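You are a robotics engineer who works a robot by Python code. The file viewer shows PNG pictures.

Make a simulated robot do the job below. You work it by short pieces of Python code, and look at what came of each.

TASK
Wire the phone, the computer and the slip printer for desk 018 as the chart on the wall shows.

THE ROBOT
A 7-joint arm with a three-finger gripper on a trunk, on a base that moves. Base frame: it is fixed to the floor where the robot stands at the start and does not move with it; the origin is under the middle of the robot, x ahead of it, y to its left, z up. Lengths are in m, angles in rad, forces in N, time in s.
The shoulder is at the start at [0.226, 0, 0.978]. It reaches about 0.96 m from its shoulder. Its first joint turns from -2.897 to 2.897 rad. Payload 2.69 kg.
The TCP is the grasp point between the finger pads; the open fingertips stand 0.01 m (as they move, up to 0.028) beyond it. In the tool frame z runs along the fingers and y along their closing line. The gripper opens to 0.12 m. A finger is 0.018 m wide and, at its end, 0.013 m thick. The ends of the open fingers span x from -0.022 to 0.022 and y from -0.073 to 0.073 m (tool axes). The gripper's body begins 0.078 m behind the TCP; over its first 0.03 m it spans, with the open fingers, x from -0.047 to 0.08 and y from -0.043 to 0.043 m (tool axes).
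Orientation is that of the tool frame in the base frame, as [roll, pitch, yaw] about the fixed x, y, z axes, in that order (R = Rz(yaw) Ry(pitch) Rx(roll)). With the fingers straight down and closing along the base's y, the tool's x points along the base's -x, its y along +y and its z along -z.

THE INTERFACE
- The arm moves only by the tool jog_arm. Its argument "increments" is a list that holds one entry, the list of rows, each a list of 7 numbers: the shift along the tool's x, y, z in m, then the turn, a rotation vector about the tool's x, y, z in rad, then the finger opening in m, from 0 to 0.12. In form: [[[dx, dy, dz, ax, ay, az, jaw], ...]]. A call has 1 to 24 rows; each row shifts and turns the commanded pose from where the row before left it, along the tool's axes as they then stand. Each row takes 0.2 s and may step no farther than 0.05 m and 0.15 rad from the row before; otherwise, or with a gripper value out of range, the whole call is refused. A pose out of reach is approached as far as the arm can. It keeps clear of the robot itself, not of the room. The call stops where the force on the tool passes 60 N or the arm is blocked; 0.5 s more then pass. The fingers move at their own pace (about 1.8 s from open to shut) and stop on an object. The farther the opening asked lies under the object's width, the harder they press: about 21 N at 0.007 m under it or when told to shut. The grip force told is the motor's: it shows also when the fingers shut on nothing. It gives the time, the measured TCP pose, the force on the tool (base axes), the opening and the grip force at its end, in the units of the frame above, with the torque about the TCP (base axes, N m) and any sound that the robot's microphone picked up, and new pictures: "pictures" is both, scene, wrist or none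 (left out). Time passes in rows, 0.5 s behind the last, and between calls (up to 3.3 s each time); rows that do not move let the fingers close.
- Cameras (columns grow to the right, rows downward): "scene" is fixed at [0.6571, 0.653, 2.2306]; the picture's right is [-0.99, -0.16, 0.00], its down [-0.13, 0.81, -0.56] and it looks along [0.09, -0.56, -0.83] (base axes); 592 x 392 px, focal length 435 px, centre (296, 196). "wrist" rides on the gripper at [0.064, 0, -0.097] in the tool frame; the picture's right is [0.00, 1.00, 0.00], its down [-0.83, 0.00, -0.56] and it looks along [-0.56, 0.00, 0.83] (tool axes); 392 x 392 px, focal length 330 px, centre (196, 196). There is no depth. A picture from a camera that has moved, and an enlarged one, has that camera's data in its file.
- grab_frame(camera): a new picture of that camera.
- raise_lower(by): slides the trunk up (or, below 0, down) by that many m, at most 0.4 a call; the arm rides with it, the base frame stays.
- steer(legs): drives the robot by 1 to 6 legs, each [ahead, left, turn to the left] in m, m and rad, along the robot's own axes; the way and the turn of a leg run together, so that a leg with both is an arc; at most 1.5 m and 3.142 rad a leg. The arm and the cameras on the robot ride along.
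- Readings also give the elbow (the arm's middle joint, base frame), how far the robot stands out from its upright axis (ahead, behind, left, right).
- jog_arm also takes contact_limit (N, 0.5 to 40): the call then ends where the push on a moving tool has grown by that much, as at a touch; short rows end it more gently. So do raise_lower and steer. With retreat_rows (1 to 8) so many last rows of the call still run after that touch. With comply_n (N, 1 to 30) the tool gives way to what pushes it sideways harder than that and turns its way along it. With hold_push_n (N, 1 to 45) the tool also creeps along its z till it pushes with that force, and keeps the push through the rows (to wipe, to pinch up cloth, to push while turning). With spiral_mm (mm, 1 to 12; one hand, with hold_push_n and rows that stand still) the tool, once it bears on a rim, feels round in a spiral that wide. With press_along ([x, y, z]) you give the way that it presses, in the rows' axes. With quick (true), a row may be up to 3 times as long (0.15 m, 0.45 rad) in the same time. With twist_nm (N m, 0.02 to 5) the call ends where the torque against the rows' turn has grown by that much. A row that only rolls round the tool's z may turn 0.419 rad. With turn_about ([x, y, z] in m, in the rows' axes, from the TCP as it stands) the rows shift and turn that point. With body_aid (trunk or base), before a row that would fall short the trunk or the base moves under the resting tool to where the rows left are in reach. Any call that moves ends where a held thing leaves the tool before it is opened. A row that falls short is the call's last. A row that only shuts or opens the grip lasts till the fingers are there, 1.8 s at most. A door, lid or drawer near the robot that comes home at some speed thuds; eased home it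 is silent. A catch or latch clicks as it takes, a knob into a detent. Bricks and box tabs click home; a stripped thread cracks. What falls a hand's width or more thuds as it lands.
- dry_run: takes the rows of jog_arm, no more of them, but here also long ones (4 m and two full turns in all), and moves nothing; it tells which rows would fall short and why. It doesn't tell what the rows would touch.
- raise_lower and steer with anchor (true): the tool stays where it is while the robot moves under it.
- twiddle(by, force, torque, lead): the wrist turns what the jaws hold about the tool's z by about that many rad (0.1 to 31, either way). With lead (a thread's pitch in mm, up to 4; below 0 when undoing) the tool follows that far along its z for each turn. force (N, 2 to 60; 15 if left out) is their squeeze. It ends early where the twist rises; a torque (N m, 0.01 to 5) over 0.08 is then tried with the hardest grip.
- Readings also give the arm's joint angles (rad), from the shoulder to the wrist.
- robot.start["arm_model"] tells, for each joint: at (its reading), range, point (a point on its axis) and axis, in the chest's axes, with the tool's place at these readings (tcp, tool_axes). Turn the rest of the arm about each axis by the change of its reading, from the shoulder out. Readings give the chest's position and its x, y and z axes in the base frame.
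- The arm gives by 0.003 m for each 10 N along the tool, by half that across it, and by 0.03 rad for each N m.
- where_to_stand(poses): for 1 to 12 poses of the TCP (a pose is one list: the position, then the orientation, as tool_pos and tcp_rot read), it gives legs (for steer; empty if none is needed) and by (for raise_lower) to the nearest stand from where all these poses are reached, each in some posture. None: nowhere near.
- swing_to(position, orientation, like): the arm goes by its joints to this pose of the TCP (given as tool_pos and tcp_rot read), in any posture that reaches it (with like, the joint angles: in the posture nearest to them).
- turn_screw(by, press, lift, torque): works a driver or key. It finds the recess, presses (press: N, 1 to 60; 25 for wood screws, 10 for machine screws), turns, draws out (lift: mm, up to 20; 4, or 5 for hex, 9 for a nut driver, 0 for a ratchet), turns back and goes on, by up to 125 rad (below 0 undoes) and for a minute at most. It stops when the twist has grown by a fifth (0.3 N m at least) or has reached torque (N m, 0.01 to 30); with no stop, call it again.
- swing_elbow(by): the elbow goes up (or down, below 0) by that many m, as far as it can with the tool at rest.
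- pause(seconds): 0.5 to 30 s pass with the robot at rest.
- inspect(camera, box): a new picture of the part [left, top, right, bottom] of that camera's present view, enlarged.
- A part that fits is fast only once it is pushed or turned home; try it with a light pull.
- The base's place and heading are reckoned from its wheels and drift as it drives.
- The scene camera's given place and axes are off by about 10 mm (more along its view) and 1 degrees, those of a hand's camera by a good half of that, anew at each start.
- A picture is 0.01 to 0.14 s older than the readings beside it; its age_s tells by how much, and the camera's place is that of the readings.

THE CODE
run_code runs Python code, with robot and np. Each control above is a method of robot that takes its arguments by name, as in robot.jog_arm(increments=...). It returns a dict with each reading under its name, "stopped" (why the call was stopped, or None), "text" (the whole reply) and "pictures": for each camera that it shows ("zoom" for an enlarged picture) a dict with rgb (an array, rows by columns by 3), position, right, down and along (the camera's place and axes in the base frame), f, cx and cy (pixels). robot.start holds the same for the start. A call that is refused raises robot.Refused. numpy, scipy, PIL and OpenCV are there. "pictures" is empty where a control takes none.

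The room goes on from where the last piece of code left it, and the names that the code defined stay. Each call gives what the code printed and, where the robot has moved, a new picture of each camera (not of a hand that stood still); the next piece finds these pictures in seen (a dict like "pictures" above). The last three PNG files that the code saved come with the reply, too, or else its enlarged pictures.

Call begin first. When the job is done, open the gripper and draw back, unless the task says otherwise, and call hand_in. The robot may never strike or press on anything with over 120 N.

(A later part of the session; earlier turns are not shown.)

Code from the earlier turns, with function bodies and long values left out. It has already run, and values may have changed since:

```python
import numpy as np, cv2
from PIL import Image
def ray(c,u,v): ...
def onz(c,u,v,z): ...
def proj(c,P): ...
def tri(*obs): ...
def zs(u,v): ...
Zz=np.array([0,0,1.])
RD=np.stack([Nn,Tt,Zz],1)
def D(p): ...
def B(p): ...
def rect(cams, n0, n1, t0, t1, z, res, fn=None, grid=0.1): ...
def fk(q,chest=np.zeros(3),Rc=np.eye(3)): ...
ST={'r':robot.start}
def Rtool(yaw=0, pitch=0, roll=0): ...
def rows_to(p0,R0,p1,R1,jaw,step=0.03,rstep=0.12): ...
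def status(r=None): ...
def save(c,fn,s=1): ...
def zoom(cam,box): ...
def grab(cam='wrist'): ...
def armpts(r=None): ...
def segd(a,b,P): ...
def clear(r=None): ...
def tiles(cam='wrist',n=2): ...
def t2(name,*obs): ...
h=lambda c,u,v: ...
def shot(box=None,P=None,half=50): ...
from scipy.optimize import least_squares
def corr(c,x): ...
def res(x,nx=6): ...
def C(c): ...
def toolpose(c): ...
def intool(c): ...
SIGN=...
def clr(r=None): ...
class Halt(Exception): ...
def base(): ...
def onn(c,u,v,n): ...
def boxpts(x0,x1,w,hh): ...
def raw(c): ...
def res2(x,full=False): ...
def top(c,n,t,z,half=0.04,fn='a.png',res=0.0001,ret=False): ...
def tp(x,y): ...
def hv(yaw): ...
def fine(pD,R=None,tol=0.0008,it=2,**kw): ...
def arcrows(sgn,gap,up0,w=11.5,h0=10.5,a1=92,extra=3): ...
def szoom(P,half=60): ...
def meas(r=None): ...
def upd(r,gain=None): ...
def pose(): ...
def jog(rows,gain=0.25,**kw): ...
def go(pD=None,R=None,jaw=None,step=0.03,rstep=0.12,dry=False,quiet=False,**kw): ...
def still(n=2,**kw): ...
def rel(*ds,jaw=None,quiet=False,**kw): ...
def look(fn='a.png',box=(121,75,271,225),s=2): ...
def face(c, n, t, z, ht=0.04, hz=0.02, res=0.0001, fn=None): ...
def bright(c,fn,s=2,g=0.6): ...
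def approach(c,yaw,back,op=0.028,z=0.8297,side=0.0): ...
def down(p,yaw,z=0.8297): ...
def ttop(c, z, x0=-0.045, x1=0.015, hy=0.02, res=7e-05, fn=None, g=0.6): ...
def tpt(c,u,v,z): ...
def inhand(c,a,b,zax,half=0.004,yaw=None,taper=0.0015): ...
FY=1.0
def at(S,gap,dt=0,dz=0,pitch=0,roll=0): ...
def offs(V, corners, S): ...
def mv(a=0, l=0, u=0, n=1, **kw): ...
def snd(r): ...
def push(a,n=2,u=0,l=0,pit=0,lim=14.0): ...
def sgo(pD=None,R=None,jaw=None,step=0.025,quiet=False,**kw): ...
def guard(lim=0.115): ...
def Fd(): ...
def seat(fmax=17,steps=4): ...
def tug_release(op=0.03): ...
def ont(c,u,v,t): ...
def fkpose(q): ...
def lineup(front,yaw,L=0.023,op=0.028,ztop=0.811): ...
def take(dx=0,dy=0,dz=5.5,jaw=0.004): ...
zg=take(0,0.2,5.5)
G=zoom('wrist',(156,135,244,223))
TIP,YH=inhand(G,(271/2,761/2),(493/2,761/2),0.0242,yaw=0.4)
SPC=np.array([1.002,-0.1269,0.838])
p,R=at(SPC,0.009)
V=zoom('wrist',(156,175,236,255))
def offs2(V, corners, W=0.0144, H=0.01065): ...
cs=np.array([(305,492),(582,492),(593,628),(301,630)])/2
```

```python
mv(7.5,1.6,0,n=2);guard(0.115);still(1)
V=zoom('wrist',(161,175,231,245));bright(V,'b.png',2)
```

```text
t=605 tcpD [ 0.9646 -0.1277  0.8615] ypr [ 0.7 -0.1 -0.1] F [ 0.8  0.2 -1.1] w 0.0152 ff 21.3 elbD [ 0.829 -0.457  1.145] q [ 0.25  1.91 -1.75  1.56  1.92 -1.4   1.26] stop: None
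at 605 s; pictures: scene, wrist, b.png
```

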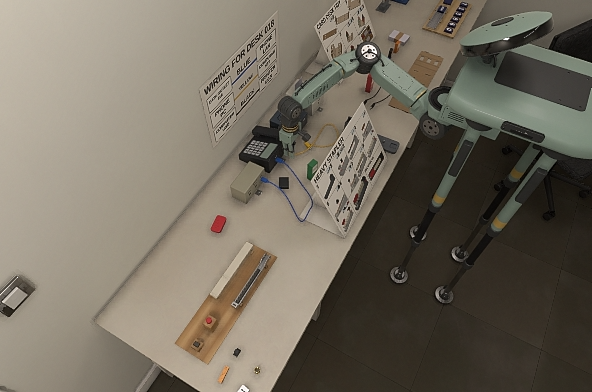

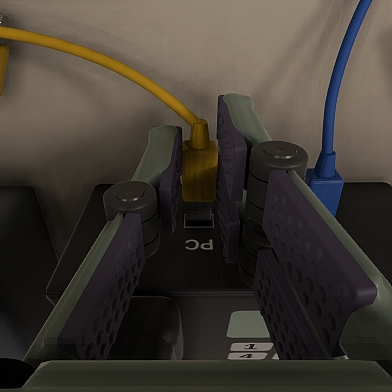

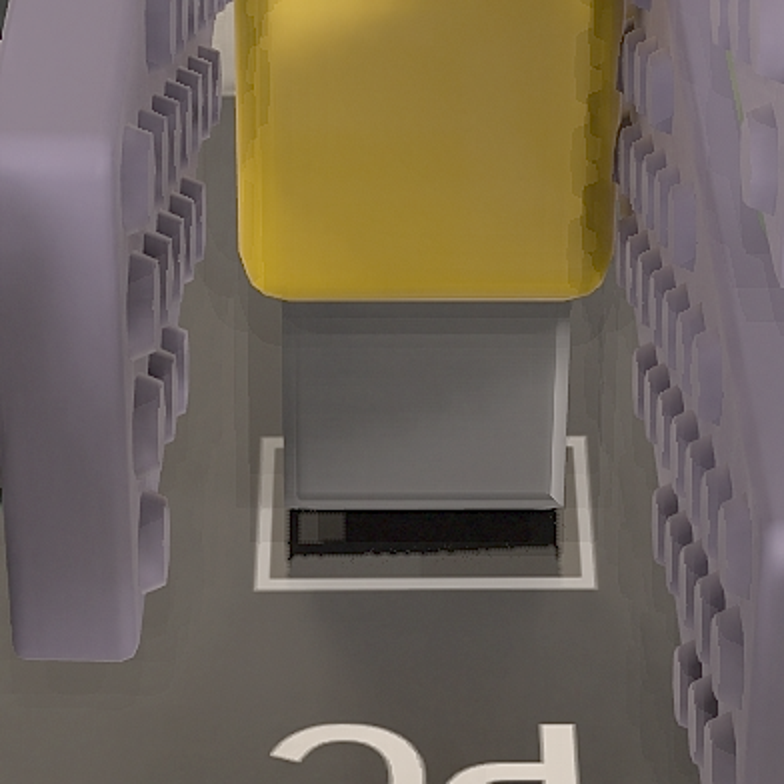

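```python
cs=np.array([(261,437),(585,436),(598,589),(254,591)])/2
o=offs2(V,cs)
r=push(6,n=3,u=float(np.clip(o[2]*0.5+0.4,-1,1)),lim=10);guard(0.115)
V=zoom('wrist',(156,155,236,235));bright(V,'a.png',1.5)
```

```text
by size: ahead 2.1 left 0.1 up -0.4  rms 0.45 socket at [ 1.0026 -0.1256  0.8374]
t=606 tcpD [ 0.9693 -0.1272  0.8629] ypr [ 0.7 -0.3 -0.3] F [-3.3 -0.   0.6] w 0.0152 ff 20.6 elbD [ 0.83  -0.458  1.146] q [ 0.25  1.91 -1.75  1.54  1.92 -1.41  1.25] stop: None
axis-to-sign: upper 0.130 fore 0.129 hand 0.208 cam 0.158
torque [0.02, 0.06, -0.06]
at 606 s; pictures: scene, wrist, a.png
```

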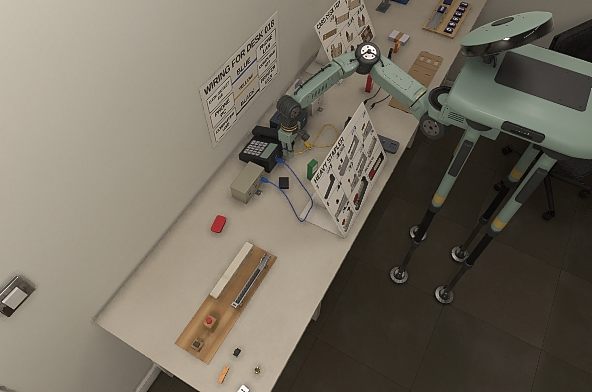

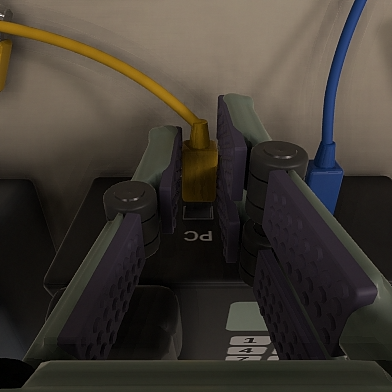

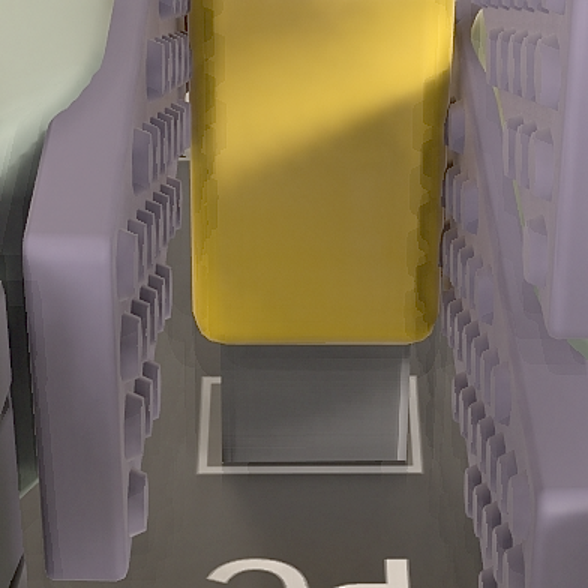

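```python
ok=seat(steps=6);print(ok,Fd())
V=zoom('wrist',(156,155,236,235));bright(V,'c.png',1.5)
if ok: tug_release(op=0.028)
```

```text
t=606 tcpD [ 0.9726 -0.1267  0.8632] ypr [ 0.7 -0.2 -0.1] F [-4.4 -1.5  0. ] w 0.0152 ff 21.3 elbD [ 0.831 -0.454  1.141] q [ 0.24  1.9  -1.75  1.53  1.92 -1.41  1.24] stop: None
axis-to-sign: upper 0.129 fore 0.129 hand 0.211 cam 0.161
torque [-0.02, 0.06, -0.04]
t=607 tcpD [ 0.9747 -0.1277  0.8621] ypr [ 0.7 -0.  -0.4] F [-9.4 -0.7  0. ] w 0.0152 ff 20.4 elbD [ 0.831 -0.454  1.141] q [ 0.24  1.9  -1.76  1.52  1.92 -1.42  1.23] stop: None
axis-to-sign: upper 0.128 fore 0.129 hand 0.212 cam 0.162
torque [0.1, 0.25, -0.04]
t=608 tcpD [ 0.9784 -0.1266  0.8618] ypr [ 0.6 -0.  -0.3] F [-12.   -3.2   1.8] w 0.0152 ff 21.0 elbD [ 0.833 -0.448  1.14 ] q [ 0.23  1.9  -1.76  1.5   1.91 -1.42  1.22] stop: None
axis-to-sign: upper 0.126 fore 0.130 hand 0.216 cam 0.166
SOUND ['heard: snap']
torque [0.02, 0.18, -0.08]
t=608 tcpD [ 0.9784 -0.1267  0.8618] ypr [ 0.8 -0.1 -0.4] F [-16.8  -4.2   2. ] w 0.0152 ff 20.4 elbD [ 0.832 -0.45   1.139] q [ 0.23  1.89 -1.76  1.5   1.91 -1.42  1.22] stop: None
axis-to-sign: upper 0.126 fore 0.129 hand 0.216 cam 0.166
torque [0.07, 0.32, -0.11]
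True [-16.7636  -4.2498   2.    ]
F [-8.5394 -1.1174 -0.5   ] [ 0.9784 -0.1269  0.8616]
F [-3.3635 -0.7048 -0.2   ] [ 0.9782 -0.1269  0.8614]
F [ 3.2847  1.2085 -0.4   ] [ 0.9772 -0.1274  0.8621]
t=614 tcpD [ 0.9726 -0.1258  0.8928] ypr [ 0.6  1.  -0.1] F [-0.2 -0.7  0.4] w 0.0279 ff 0.0 elbD [ 0.824 -0.458  1.148] q [ 0.26  1.91 -1.68  1.53  1.9  -1.48  1.25] stop: None
at 614 s; pictures: scene, wrist, c.png, a.png, b.png
```

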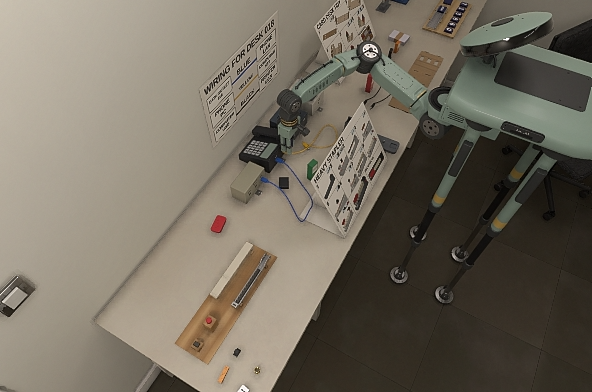

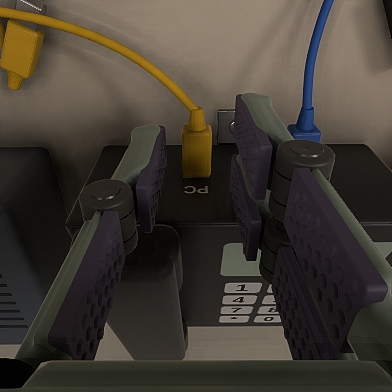

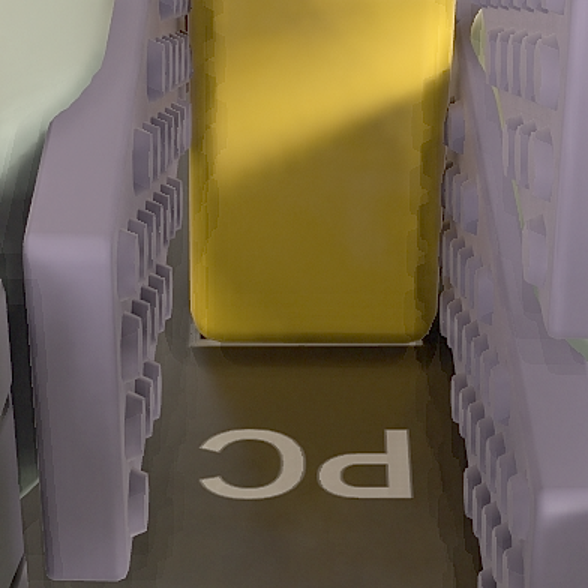

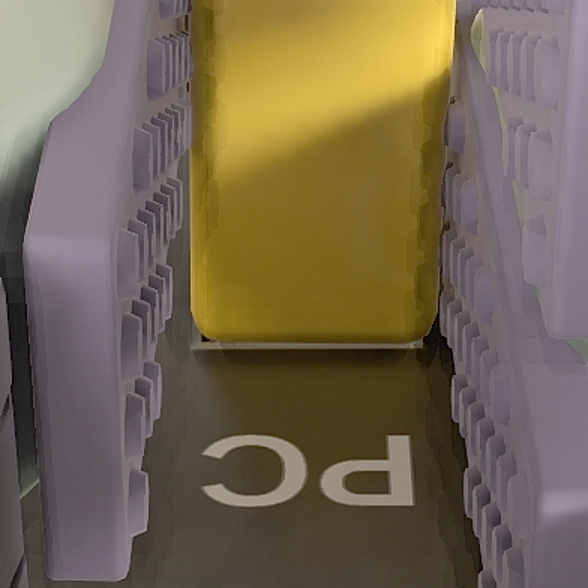

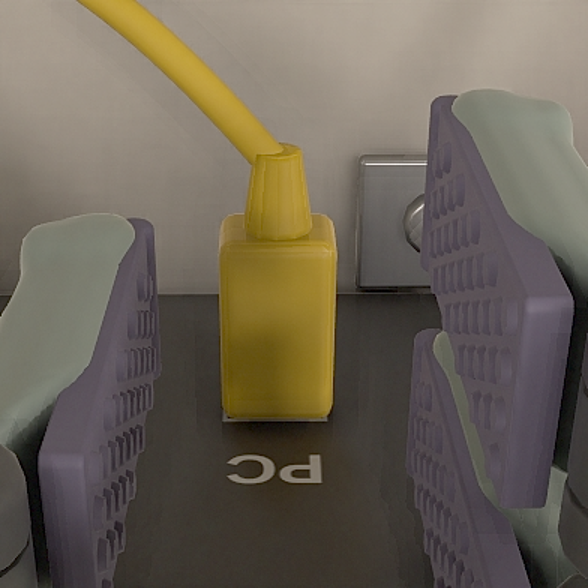

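```python
sgo([0.96,-0.14,0.94],Rtool(1))
sgo([0.925,-0.235,0.93],Rtool(90),jaw=0.07);still(2)
c=C(grab());save(c,'b.png',2)
top(c,0.92,-0.22,0.811,half=0.07,res=0.000175)
```

```text
t=614 tcpD [ 0.961  -0.1428  0.9407] ypr [1.1 0.3 0. ] F [ 0.6 -0.2  0.3] w 0.0279 ff 0.0 elbD [ 0.821 -0.475  1.156] q [ 0.31  1.92 -1.55  1.55  1.91 -1.6   1.25] stop: None
  min clear arm 0.131 hand 0.119
t=620 tcpD [ 0.9244 -0.235   0.9295] ypr [89.8 -0.3  0. ] F [ 0.1 -0.2  0.2] w 0.0704 ff 0.1 elbD [ 0.803 -0.568  1.108] q [ 0.58  1.77 -1.37  1.84  1.82 -1.71 -0.25] stop: None
  min clear arm 0.141 hand 0.118
at 621 s; pictures: scene, wrist, b.png, a.png
```

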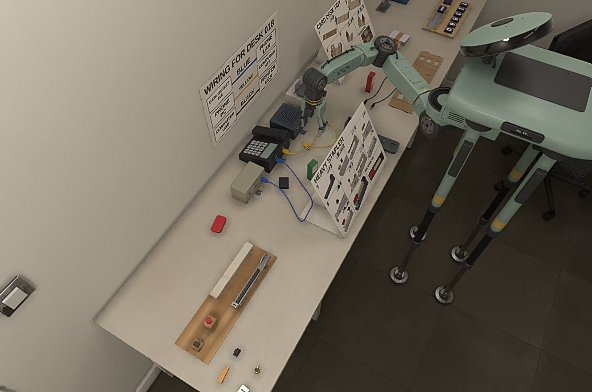

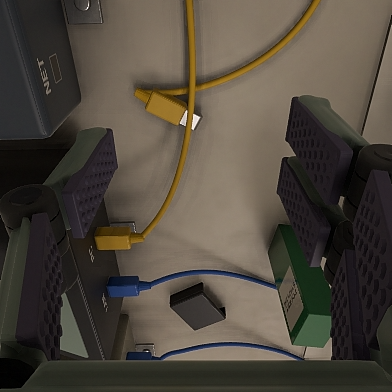

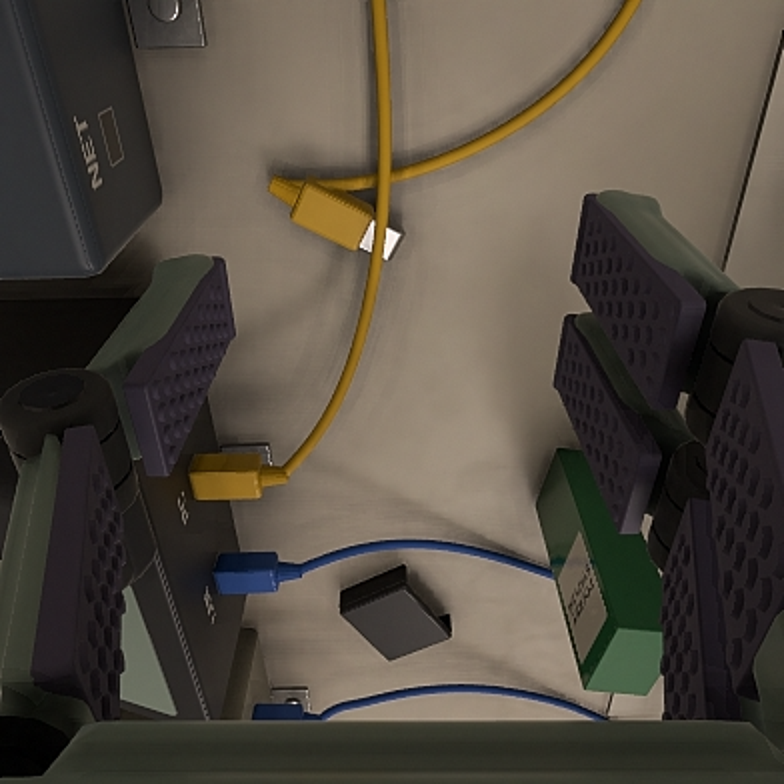

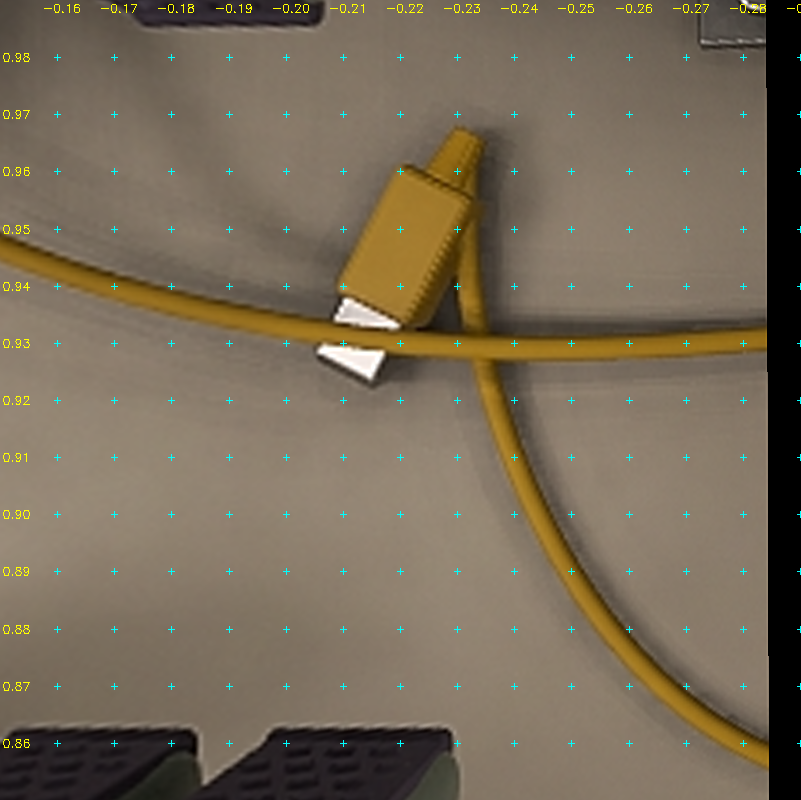

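```python
p=np.array([0.9305,-0.29,0])
sgo(p+[0,0,0.87],Rtool(92),jaw=0.026);still(1)
sgo(p+[0,0,0.842],Rtool(92),step=0.01)
look('a.png',(96,30,296,230));
```

```text
t=623 tcpD [ 0.9315 -0.2886  0.8697] ypr [92.  -0.   0.3] F [ 0.6  0.1 -0.3] w 0.0255 ff 0.1 elbD [ 0.783 -0.617  1.074] q [ 0.72  1.68 -1.44  1.93  1.72 -1.65 -0.36] stop: None
  min clear arm 0.139 hand 0.162
t=624 tcpD [ 0.9301 -0.2902  0.8408] ypr [92.  -0.1  0.3] F [ 0.   0.2 -0.1] w 0.0255 ff 0.1 elbD [ 0.786 -0.62   1.061] q [ 0.73  1.64 -1.5   1.95  1.67 -1.61 -0.36] stop: None
  min clear arm 0.139 hand 0.169
at 624 s; pictures: scene, wrist, a.png
```

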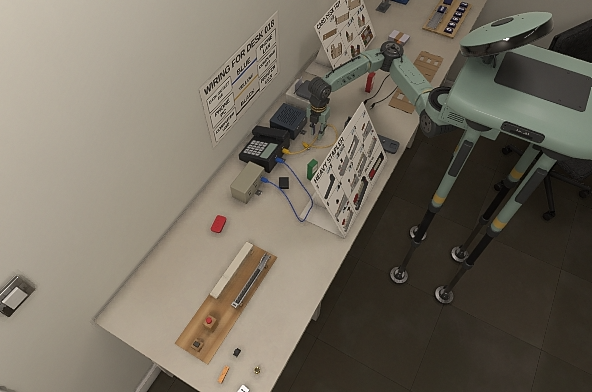

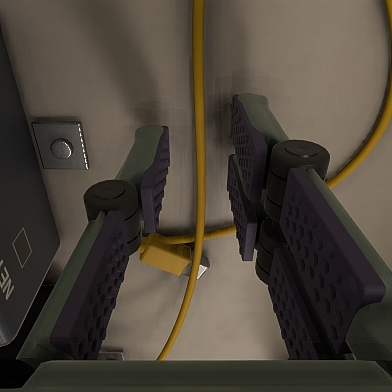

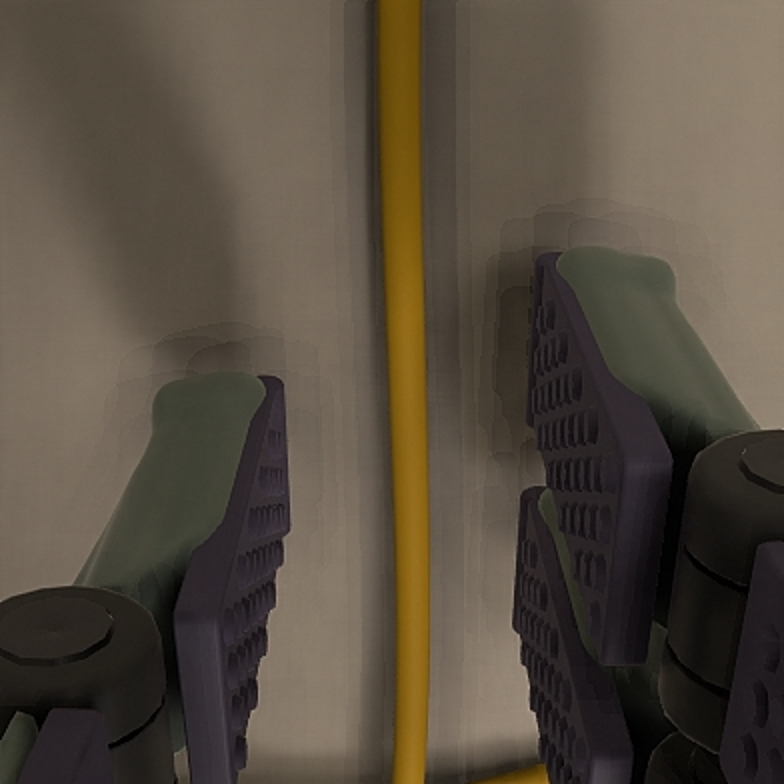

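```python
def guard(lim=0.115):
    a,b=clr()
    if (a<lim or ST['r']['elbow'][2]<1.10) and ST['r']['joint angles'][1]<2.10:
        upd(robot.swing_elbow(by=0.12),0.25);a,b=clr()
    if a<0.08 or b<0.065:
        status();clear();raise Halt('near the sign')
    return a,b
guard()
r=rel(*[(0,0,2)]*7,contact_limit=4.0)
rel((0,0,0),jaw=0.0);still(2);status();assert ST['r']['width']>0.002
p=D(pose()[0]);zc=p[2]
sgo([p[0],p[1]+0.015,0.855],Rtool(92),step=0.01)
sgo([0.88,-0.225,0.855],Rtool(103),step=0.01)
sgo([0.878,-0.222,0.833],Rtool(103),step=0.008)
rel((0,0,0),jaw=0.018);still(1)
sgo([0.885,-0.222,0.88],Rtool(103))
sgo([0.925,-0.225,0.92],Rtool(120),jaw=0.07);still(2)
c=C(grab());save(c,'b.png',2)
top(c,0.92,-0.21,0.811,half=0.07,res=0.000175)
```

```text
t=627 tcpD [ 0.9288 -0.2902  0.8275] ypr [92.  -0.1  0.1] F [-1.3 -0.5  0.7] w 0.0254 ff 0.1 elbD [ 0.772 -0.609  1.137] q [ 0.72  1.89 -1.7   1.96  1.83 -1.33 -0.4 ] stop: None
t=628 tcpD [ 0.9295 -0.2905  0.828 ] ypr [92.  -0.1  0.1] F [-0.2  0.9  0.3] w 0.0033 ff 21.3 elbD [ 0.774 -0.608  1.138] q [ 0.72  1.89 -1.71  1.96  1.83 -1.33 -0.4 ] stop: None
t=629 tcpD [ 0.9296 -0.2905  0.828 ] ypr [92.  -0.1  0.1] F [ 0.8 -0.4  0. ] w 0.0033 ff 20.6 elbD [ 0.774 -0.608  1.138] q [ 0.72  1.89 -1.71  1.96  1.83 -1.33 -0.4 ] stop: None
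t=630 tcpD [ 0.929  -0.274   0.8554] ypr [92.   0.2 -0.2] F [ 0.5 -1.   0.1] w 0.0033 ff 21.1 elbD [ 0.776 -0.599  1.14 ] q [ 0.7   1.89 -1.63  1.94  1.85 -1.4  -0.38] stop: None
  min clear arm 0.135 hand 0.167
t=636 tcpD [ 0.8802 -0.2245  0.8564] ypr [102.8  -0.1   0.1] F [ 0.9 -1.  -0.3] w 0.0033 ff 20.8 elbD [ 0.762 -0.545  1.222] q [ 0.56  2.15 -1.79  2.03  2.04 -1.16 -0.48] stop: None
  min clear arm 0.103 hand 0.118
t=638 tcpD [ 0.8783 -0.2218  0.8331] ypr [103.3  -0.1   0.2] F [-0.6 -0.  -0.2] w 0.0033 ff 21.0 elbD [ 0.775 -0.534  1.214] q [ 0.53  2.13 -1.84  2.04  2.   -1.12 -0.46] stop: None
  min clear arm 0.096 hand 0.117
t=639 tcpD [ 0.8782 -0.2219  0.8331] ypr [103.3  -0.    0.1] F [-0.3 -0.3  0.1] w 0.0187 ff 0.1 elbD [ 0.775 -0.534  1.214] q [ 0.53  2.13 -1.84  2.04  2.   -1.12 -0.46] stop: None
t=641 tcpD [ 0.8862 -0.2206  0.88  ] ypr [103.4  -0.   -0.1] F [-0.1 -0.4  0.7] w 0.0187 ff 0.1 elbD [ 0.762 -0.541  1.227] q [ 0.57  2.15 -1.73  1.99  2.07 -1.22 -0.51] stop: None
  min clear arm 0.096 hand 0.117
t=644 tcpD [ 0.925  -0.2268  0.9202] ypr [119.7   0.2   0.1] F [ 0.5 -0.1 -1.3] w 0.0699 ff 0.0 elbD [ 0.788 -0.561  1.173] q [ 0.58  1.97 -1.55  1.84  1.97 -1.48 -0.82] stop: None
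  min clear arm 0.118 hand 0.125
at 644 s; pictures: scene, wrist, b.png, a.png
```

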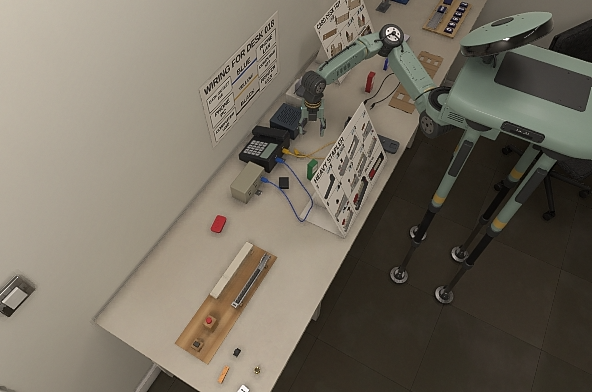

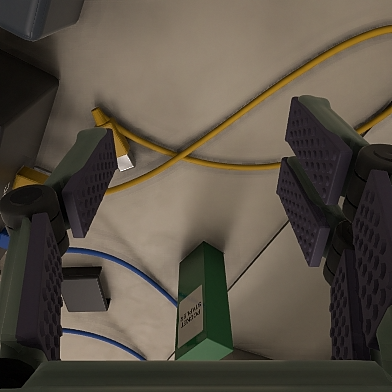

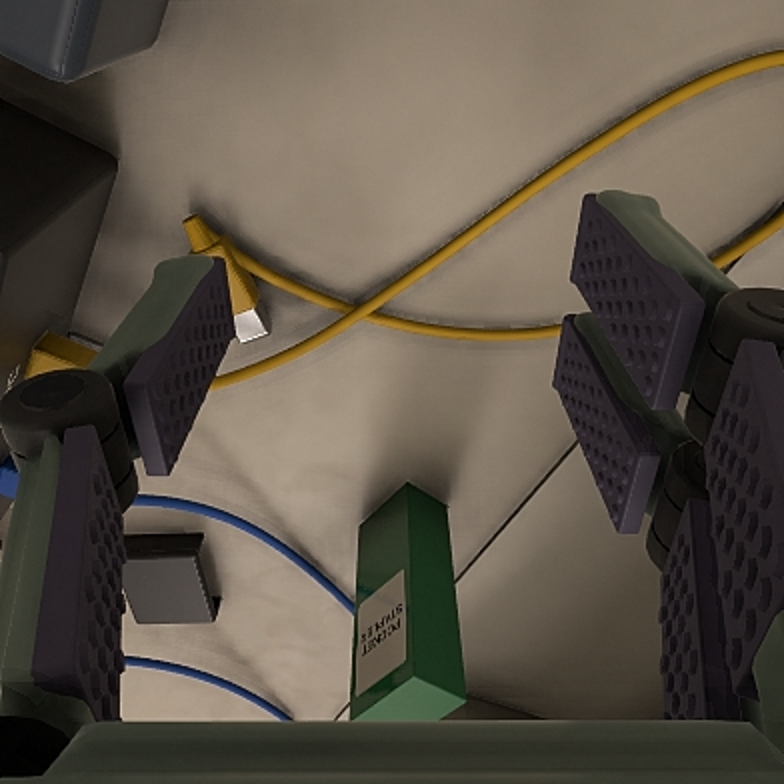

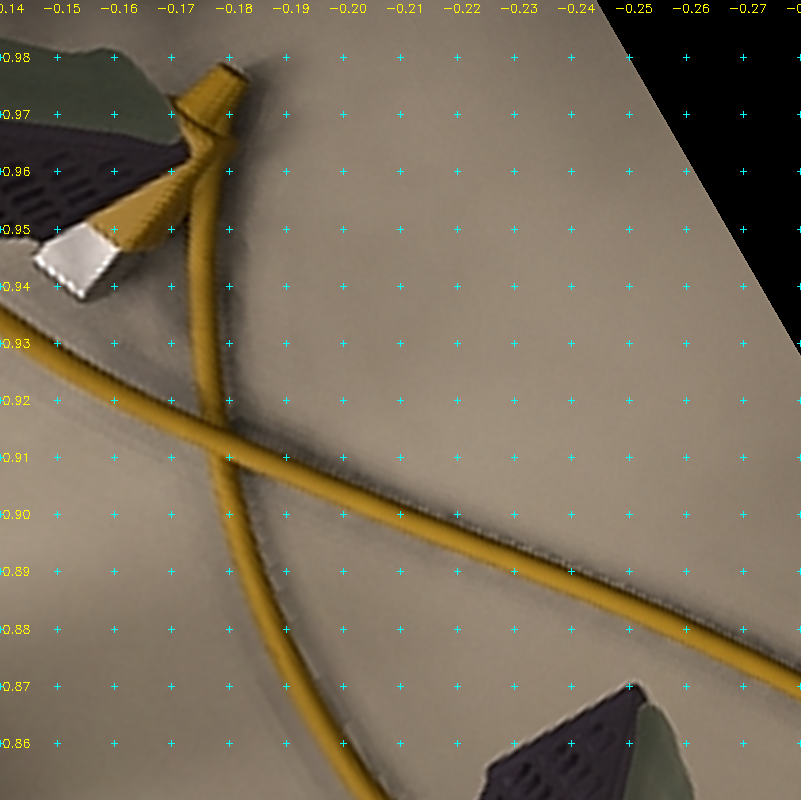

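```python
sgo([0.90,-0.27,1.08],Rtool(0,-10),jaw=0.11);still(2)
c=C(grab());save(c,'b.png',2)
TL=[C(t) for t in tiles()]
rect([c]+TL,0.74,1.04,-0.52,-0.04,0.804,0.0005,'a.png',grid=0.05);
```

```text
t=651 tcpD [ 0.8999 -0.2686  1.0803] ypr [ -0.  -10.    0.2] F [-0.  -0.2 -0.9] w 0.1102 ff 0.0 elbD [ 0.761 -0.567  1.213] q [ 0.64  2.07 -1.29  1.6   2.26 -1.88  1.16] stop: None
  min clear arm 0.147 hand 0.127
at 651 s; pictures: scene, wrist, b.png, a.png
```

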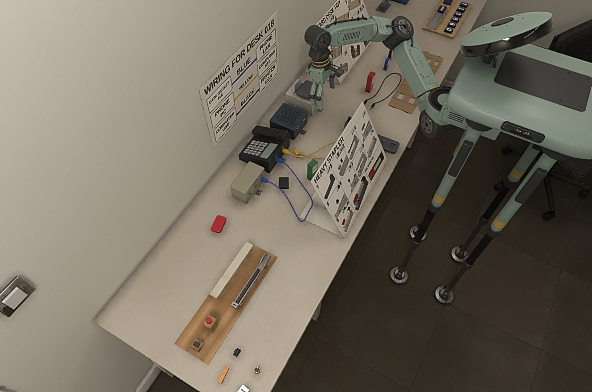

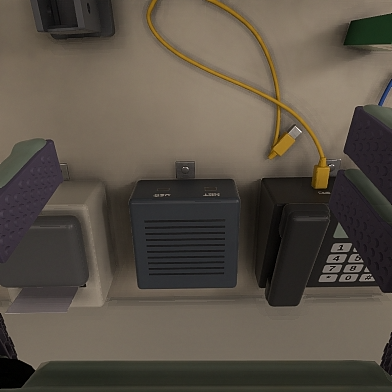

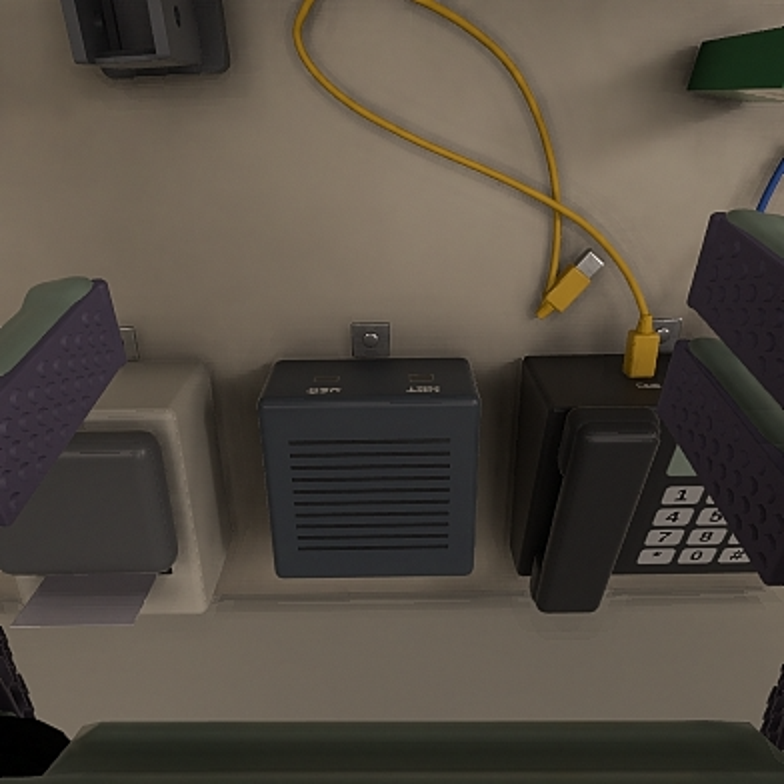

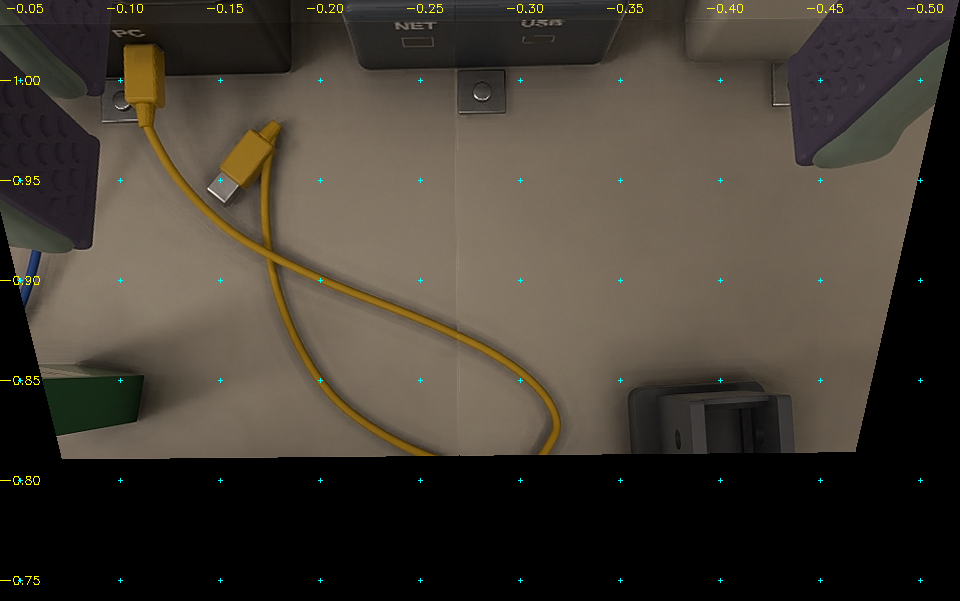

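```python
p=np.array([0.871,-0.188,0])
sgo([0.885,-0.20,0.95],Rtool(20),jaw=0.02)
sgo(p+[0,0,0.845],Rtool(20),step=0.015);still(1)
look('a.png',(96,50,296,250));clear()
```

```text
t=654 tcpD [ 0.8856 -0.2018  0.9508] ypr [20.2 -0.  -0.4] F [ 0.1  0.  -0.5] w 0.0202 ff 0.0 elbD [ 0.795 -0.547  1.16 ] q [ 0.54  1.92 -1.41  1.89  1.95 -1.61  1.06] stop: None
axis-to-sign: upper 0.195 fore 0.138 hand 0.124 cam 0.049
Traceback (most recent call last):
  File "code120", line 3, in <module>
    sgo([0.885,-0.20,0.95],Rtool(20),jaw=0.02)
    ~~~^^^^^^^^^^^^^^^^^^^^^^^^^^^^^^^^^^^^^^^
  File "code76", line 18, in sgo
    guard(0.125)
    ~~~~~^^^^^^^
  File "code118", line 7, in guard
    status();clear();raise Halt('near the sign')
                     ^^^^^^^^^^^^^^^^^^^^^^^^^^^
Halt: near the sign
at 654 s; pictures: scene, wrist
```

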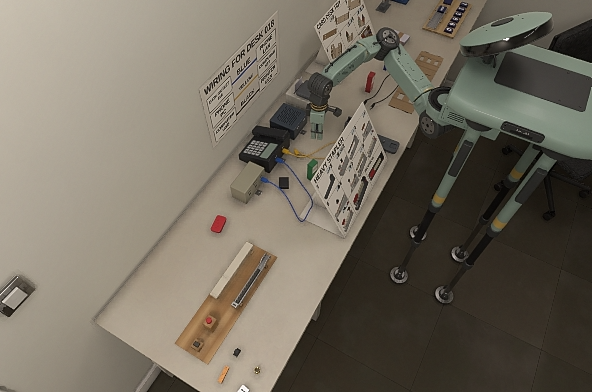

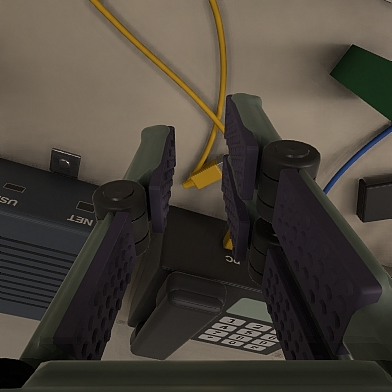

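```python
status()
print(clear())
```

```text
t=654 tcpD [ 0.8856 -0.2018  0.9508] ypr [20.2 -0.  -0.4] F [ 0.1  0.  -0.5] w 0.0202 ff 0.0 elbD [ 0.795 -0.547  1.16 ] q [ 0.54  1.92 -1.41  1.89  1.95 -1.61  1.06] stop: None
axis-to-sign: upper 0.195 fore 0.138 hand 0.124 cam 0.049
None
at 654 s; pictures: none, as the robot has not moved
```

```python
go([0.925,-0.205,0.951],Rtool(20));clear()
guard(0.125)
sgo([0.925,-0.205,0.87],Rtool(20));clear()
c=shot();save(c,'a.png',2)
Image.fromarray(rect([C(c)],0.84,1.02,-0.30,-0.10,0.804,0.00025,grid=0.02)).save('b.png')
```

```text
t=655 tcpD [ 0.9241 -0.2035  0.9513] ypr [20.2 -0.2 -0. ] F [1.4 0.1 0.7] w 0.0202 ff 0.0 elbD [ 0.801 -0.543  1.155] q [ 0.52  1.91 -1.44  1.77  1.93 -1.63  0.96] stop: None
axis-to-sign: upper 0.190 fore 0.152 hand 0.163 cam 0.088
t=658 tcpD [ 0.9251 -0.2052  0.8713] ypr [19.8 -0.  -0.3] F [-1.1 -0.1 -0.4] w 0.0202 ff 0.0 elbD [ 0.778 -0.515  1.22 ] q [ 0.47  2.16 -1.84  1.85  2.1  -1.2   0.87] stop: None
  min clear arm 0.124 hand 0.088
axis-to-sign: upper 0.195 fore 0.133 hand 0.162 cam 0.118
at 658 s; pictures: scene, wrist, a.png, b.png
```

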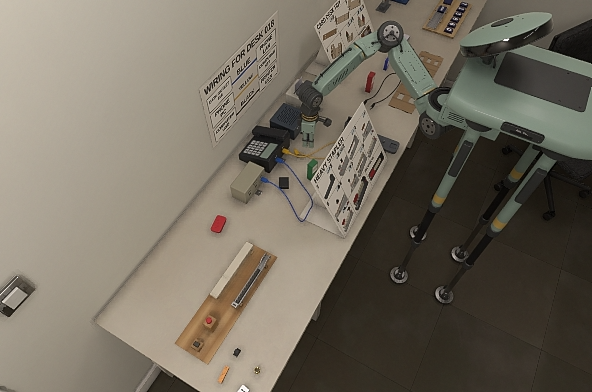

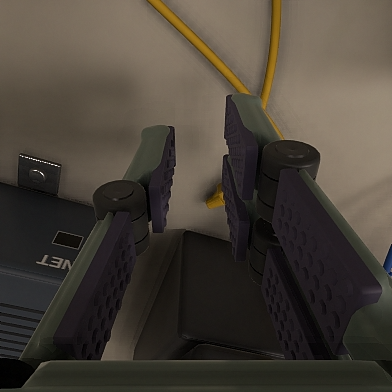

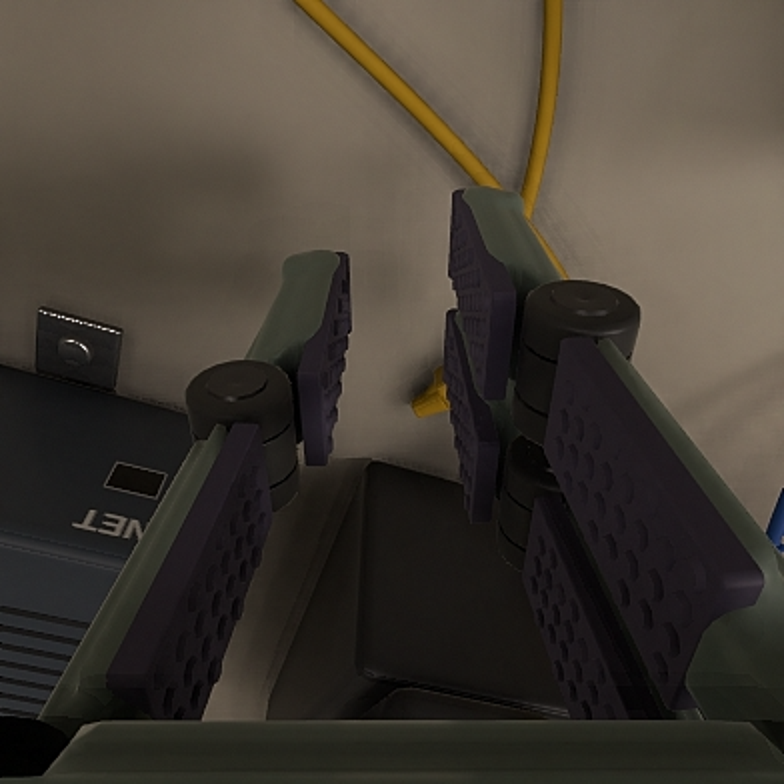

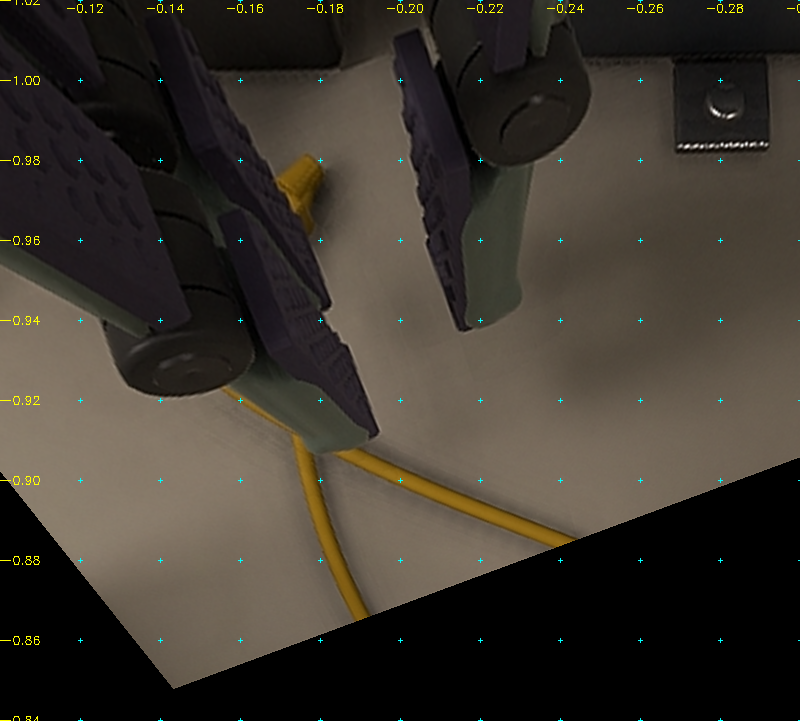

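```python
print(SIGN.shape, D(SIGN[0]),D(SIGN[-1]), np.array([D(s) for s in SIGN]).min(0),np.array([D(s) for s in SIGN]).max(0))
sgo([0.905,-0.205,0.875],Rtool(110))
sgo([0.90,-0.205,0.875],Rtool(200));clear()
c=shot();save(c,'a.png',2)
Image.fromarray(rect([C(c)],0.76,0.96,-0.32,-0.08,0.804,0.0003,grid=0.02)).save('b.png')
```

```text
(1320, 3) [ 0.685  -0.0953  0.8   ] [0.6792 0.3607 1.068 ] [ 0.5366 -0.0953  0.8   ] [0.8277 0.3607 1.068 ]
t=667 tcpD [ 0.9035 -0.2027  0.8747] ypr [110.   -0.3   0. ] F [0.6 0.5 1.1] w 0.0202 ff 0.1 elbD [ 0.779 -0.531  1.209] q [ 0.51  2.1  -1.75  1.91  2.04 -1.25 -0.62] stop: None
  min clear arm 0.123 hand 0.118
t=678 tcpD [ 0.9004 -0.2063  0.8753] ypr [-159.9    0.2   -0. ] F [0.5 0.1 0.1] w 0.0202 ff 0.1 elbD [ 0.773 -0.527  1.222] q [ 0.51  2.15 -1.79  1.92  2.09 -1.21 -2.22] stop: None
  min clear arm 0.118 hand 0.137
axis-to-sign: upper 0.201 fore 0.124 hand 0.140 cam 0.231
at 678 s; pictures: scene, wrist, a.png, b.png
```

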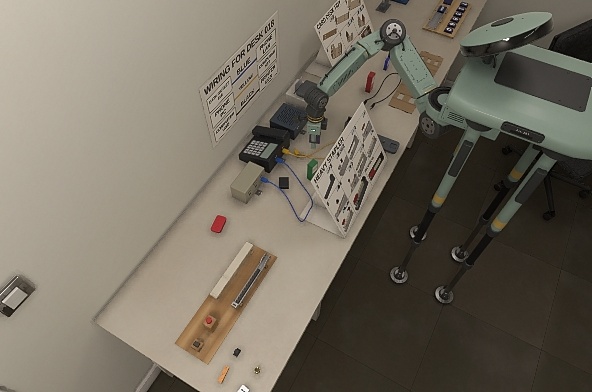

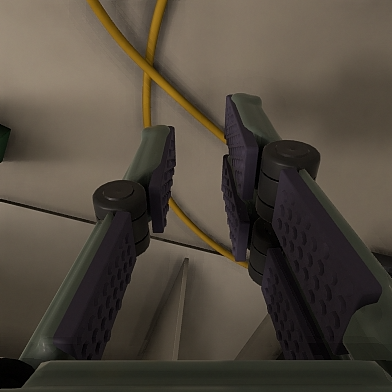

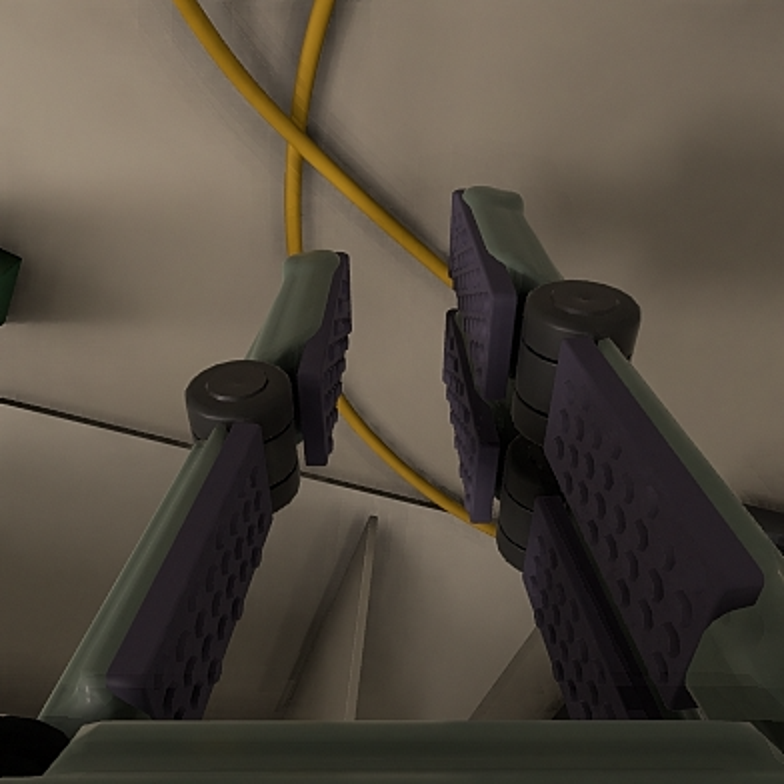

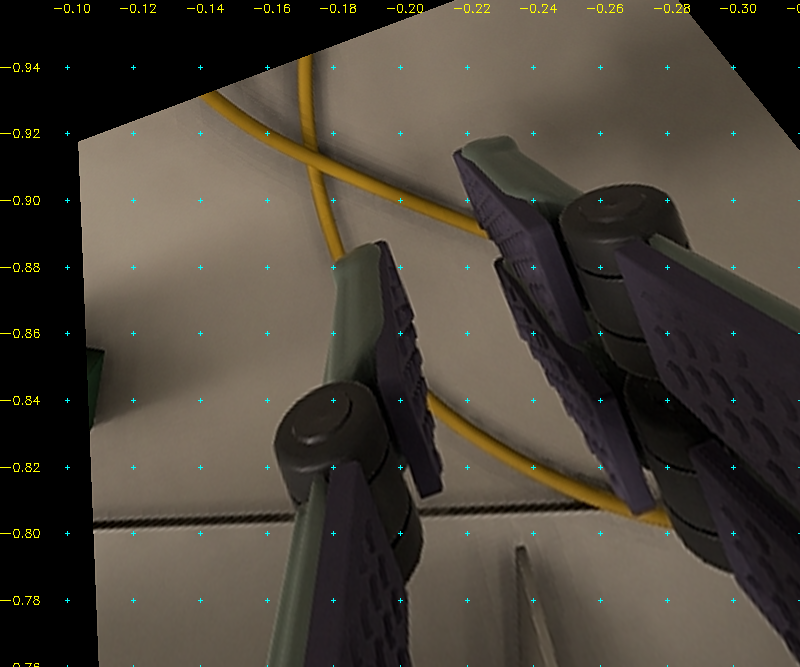

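```python
sgo([0.861,-0.1925,0.86],Rtool(206),jaw=0.016)
sgo([0.861,-0.1925,0.838],Rtool(206),step=0.008,contact_limit=4.0);still(2)
c=look('a.png',(96,20,296,220),s=1.5)
ttop(c,0.838-0.8025,x0=-0.04,x1=0.05,hy=0.035,res=0.00012,fn='b.png')
```

```text
t=680 tcpD [ 0.8605 -0.1936  0.8597] ypr [-154.3    0.2   -0. ] F [-0.4 -1.   0.2] w 0.0158 ff 0.0 elbD [ 0.776 -0.519  1.223] q [ 0.49  2.15 -1.77  2.03  2.04 -1.17 -2.18] stop: None
  min clear arm 0.095 hand 0.099
t=683 tcpD [ 0.8602 -0.1924  0.8362] ypr [-153.8    0.3   -0.1] F [ 0.5 -0.7 -0.6] w 0.0158 ff 0.0 elbD [ 0.783 -0.518  1.212] q [ 0.47  2.12 -1.82  2.04  2.   -1.13 -2.17] stop: None
  min clear arm 0.089 hand 0.098
at 683 s; pictures: scene, wrist, a.png, b.png
```

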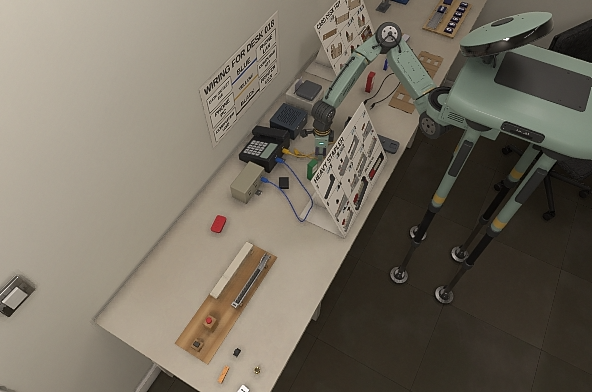

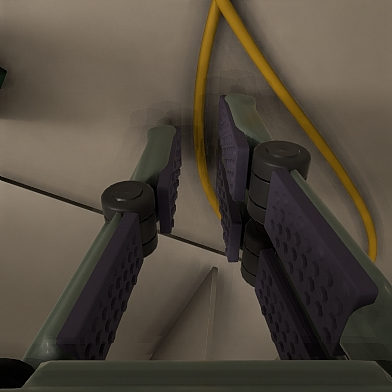

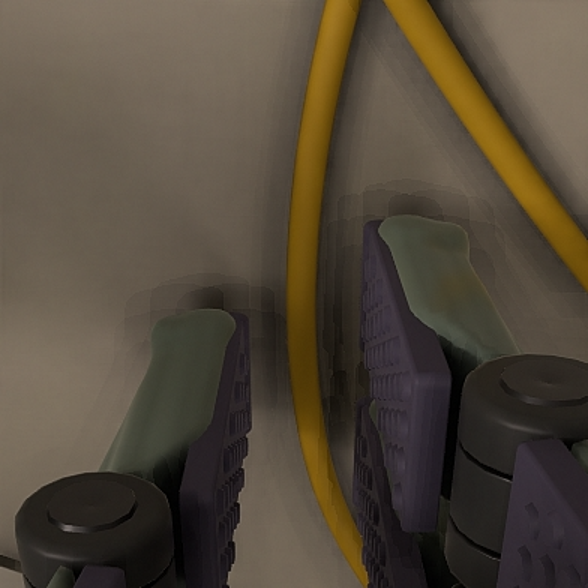

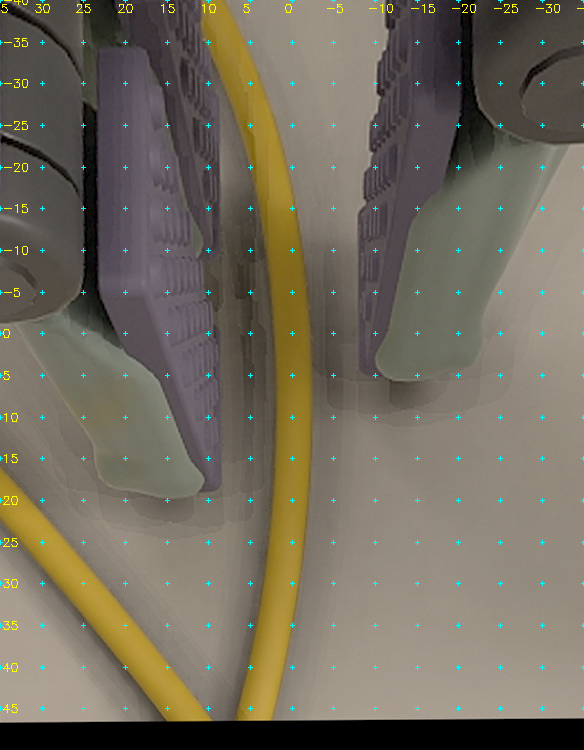

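```python
rel((0,0,4),(0,0,3),(0,0,2),contact_limit=4.0)
rel((0,0,0),jaw=0.0,quiet=True);still(3);status();clear()
p=D(pose()[0]);z=p[2]+0.0015
sgo([0.866,-0.21,z],Rtool(185),step=0.008)
c=shot();save(c,'a.png',2)
V=szoom([0.93,-0.19,0.81],25);save(V,'b.png',1.5)
```

```text
t=685 tcpD [ 0.862  -0.1921  0.8286] ypr [-153.8    0.3   -0.1] F [-0.2 -0.1  0.6] w 0.0158 ff 0.1 elbD [ 0.79  -0.526  1.186] q [ 0.48  2.04 -1.78  2.04  1.92 -1.19 -2.13] stop: stopped in row 3: the force on the tool changed by as much as was asked; the commanded pose now lies on the row's line, as far along as the tool got
t=686 tcpD [ 0.862  -0.1921  0.8286] ypr [-153.8    0.3   -0.1] F [ 0.4 -0.5  0.1] w 0.0035 ff 20.9 elbD [ 0.79  -0.526  1.186] q [ 0.48  2.04 -1.78  2.04  1.92 -1.19 -2.13] stop: None
axis-to-sign: upper 0.188 fore 0.085 hand 0.100 cam 0.213
t=690 tcpD [ 0.8659 -0.2114  0.8283] ypr [-175.3   -0.3   -0. ] F [-0.2 -0.1 -0.8] w 0.0035 ff 20.6 elbD [ 0.772 -0.526  1.221] q [ 0.5   2.16 -1.86  2.06  2.01 -1.08 -1.84] stop: None
  min clear arm 0.086 hand 0.100
at 690 s; pictures: scene, wrist, a.png, b.png
```

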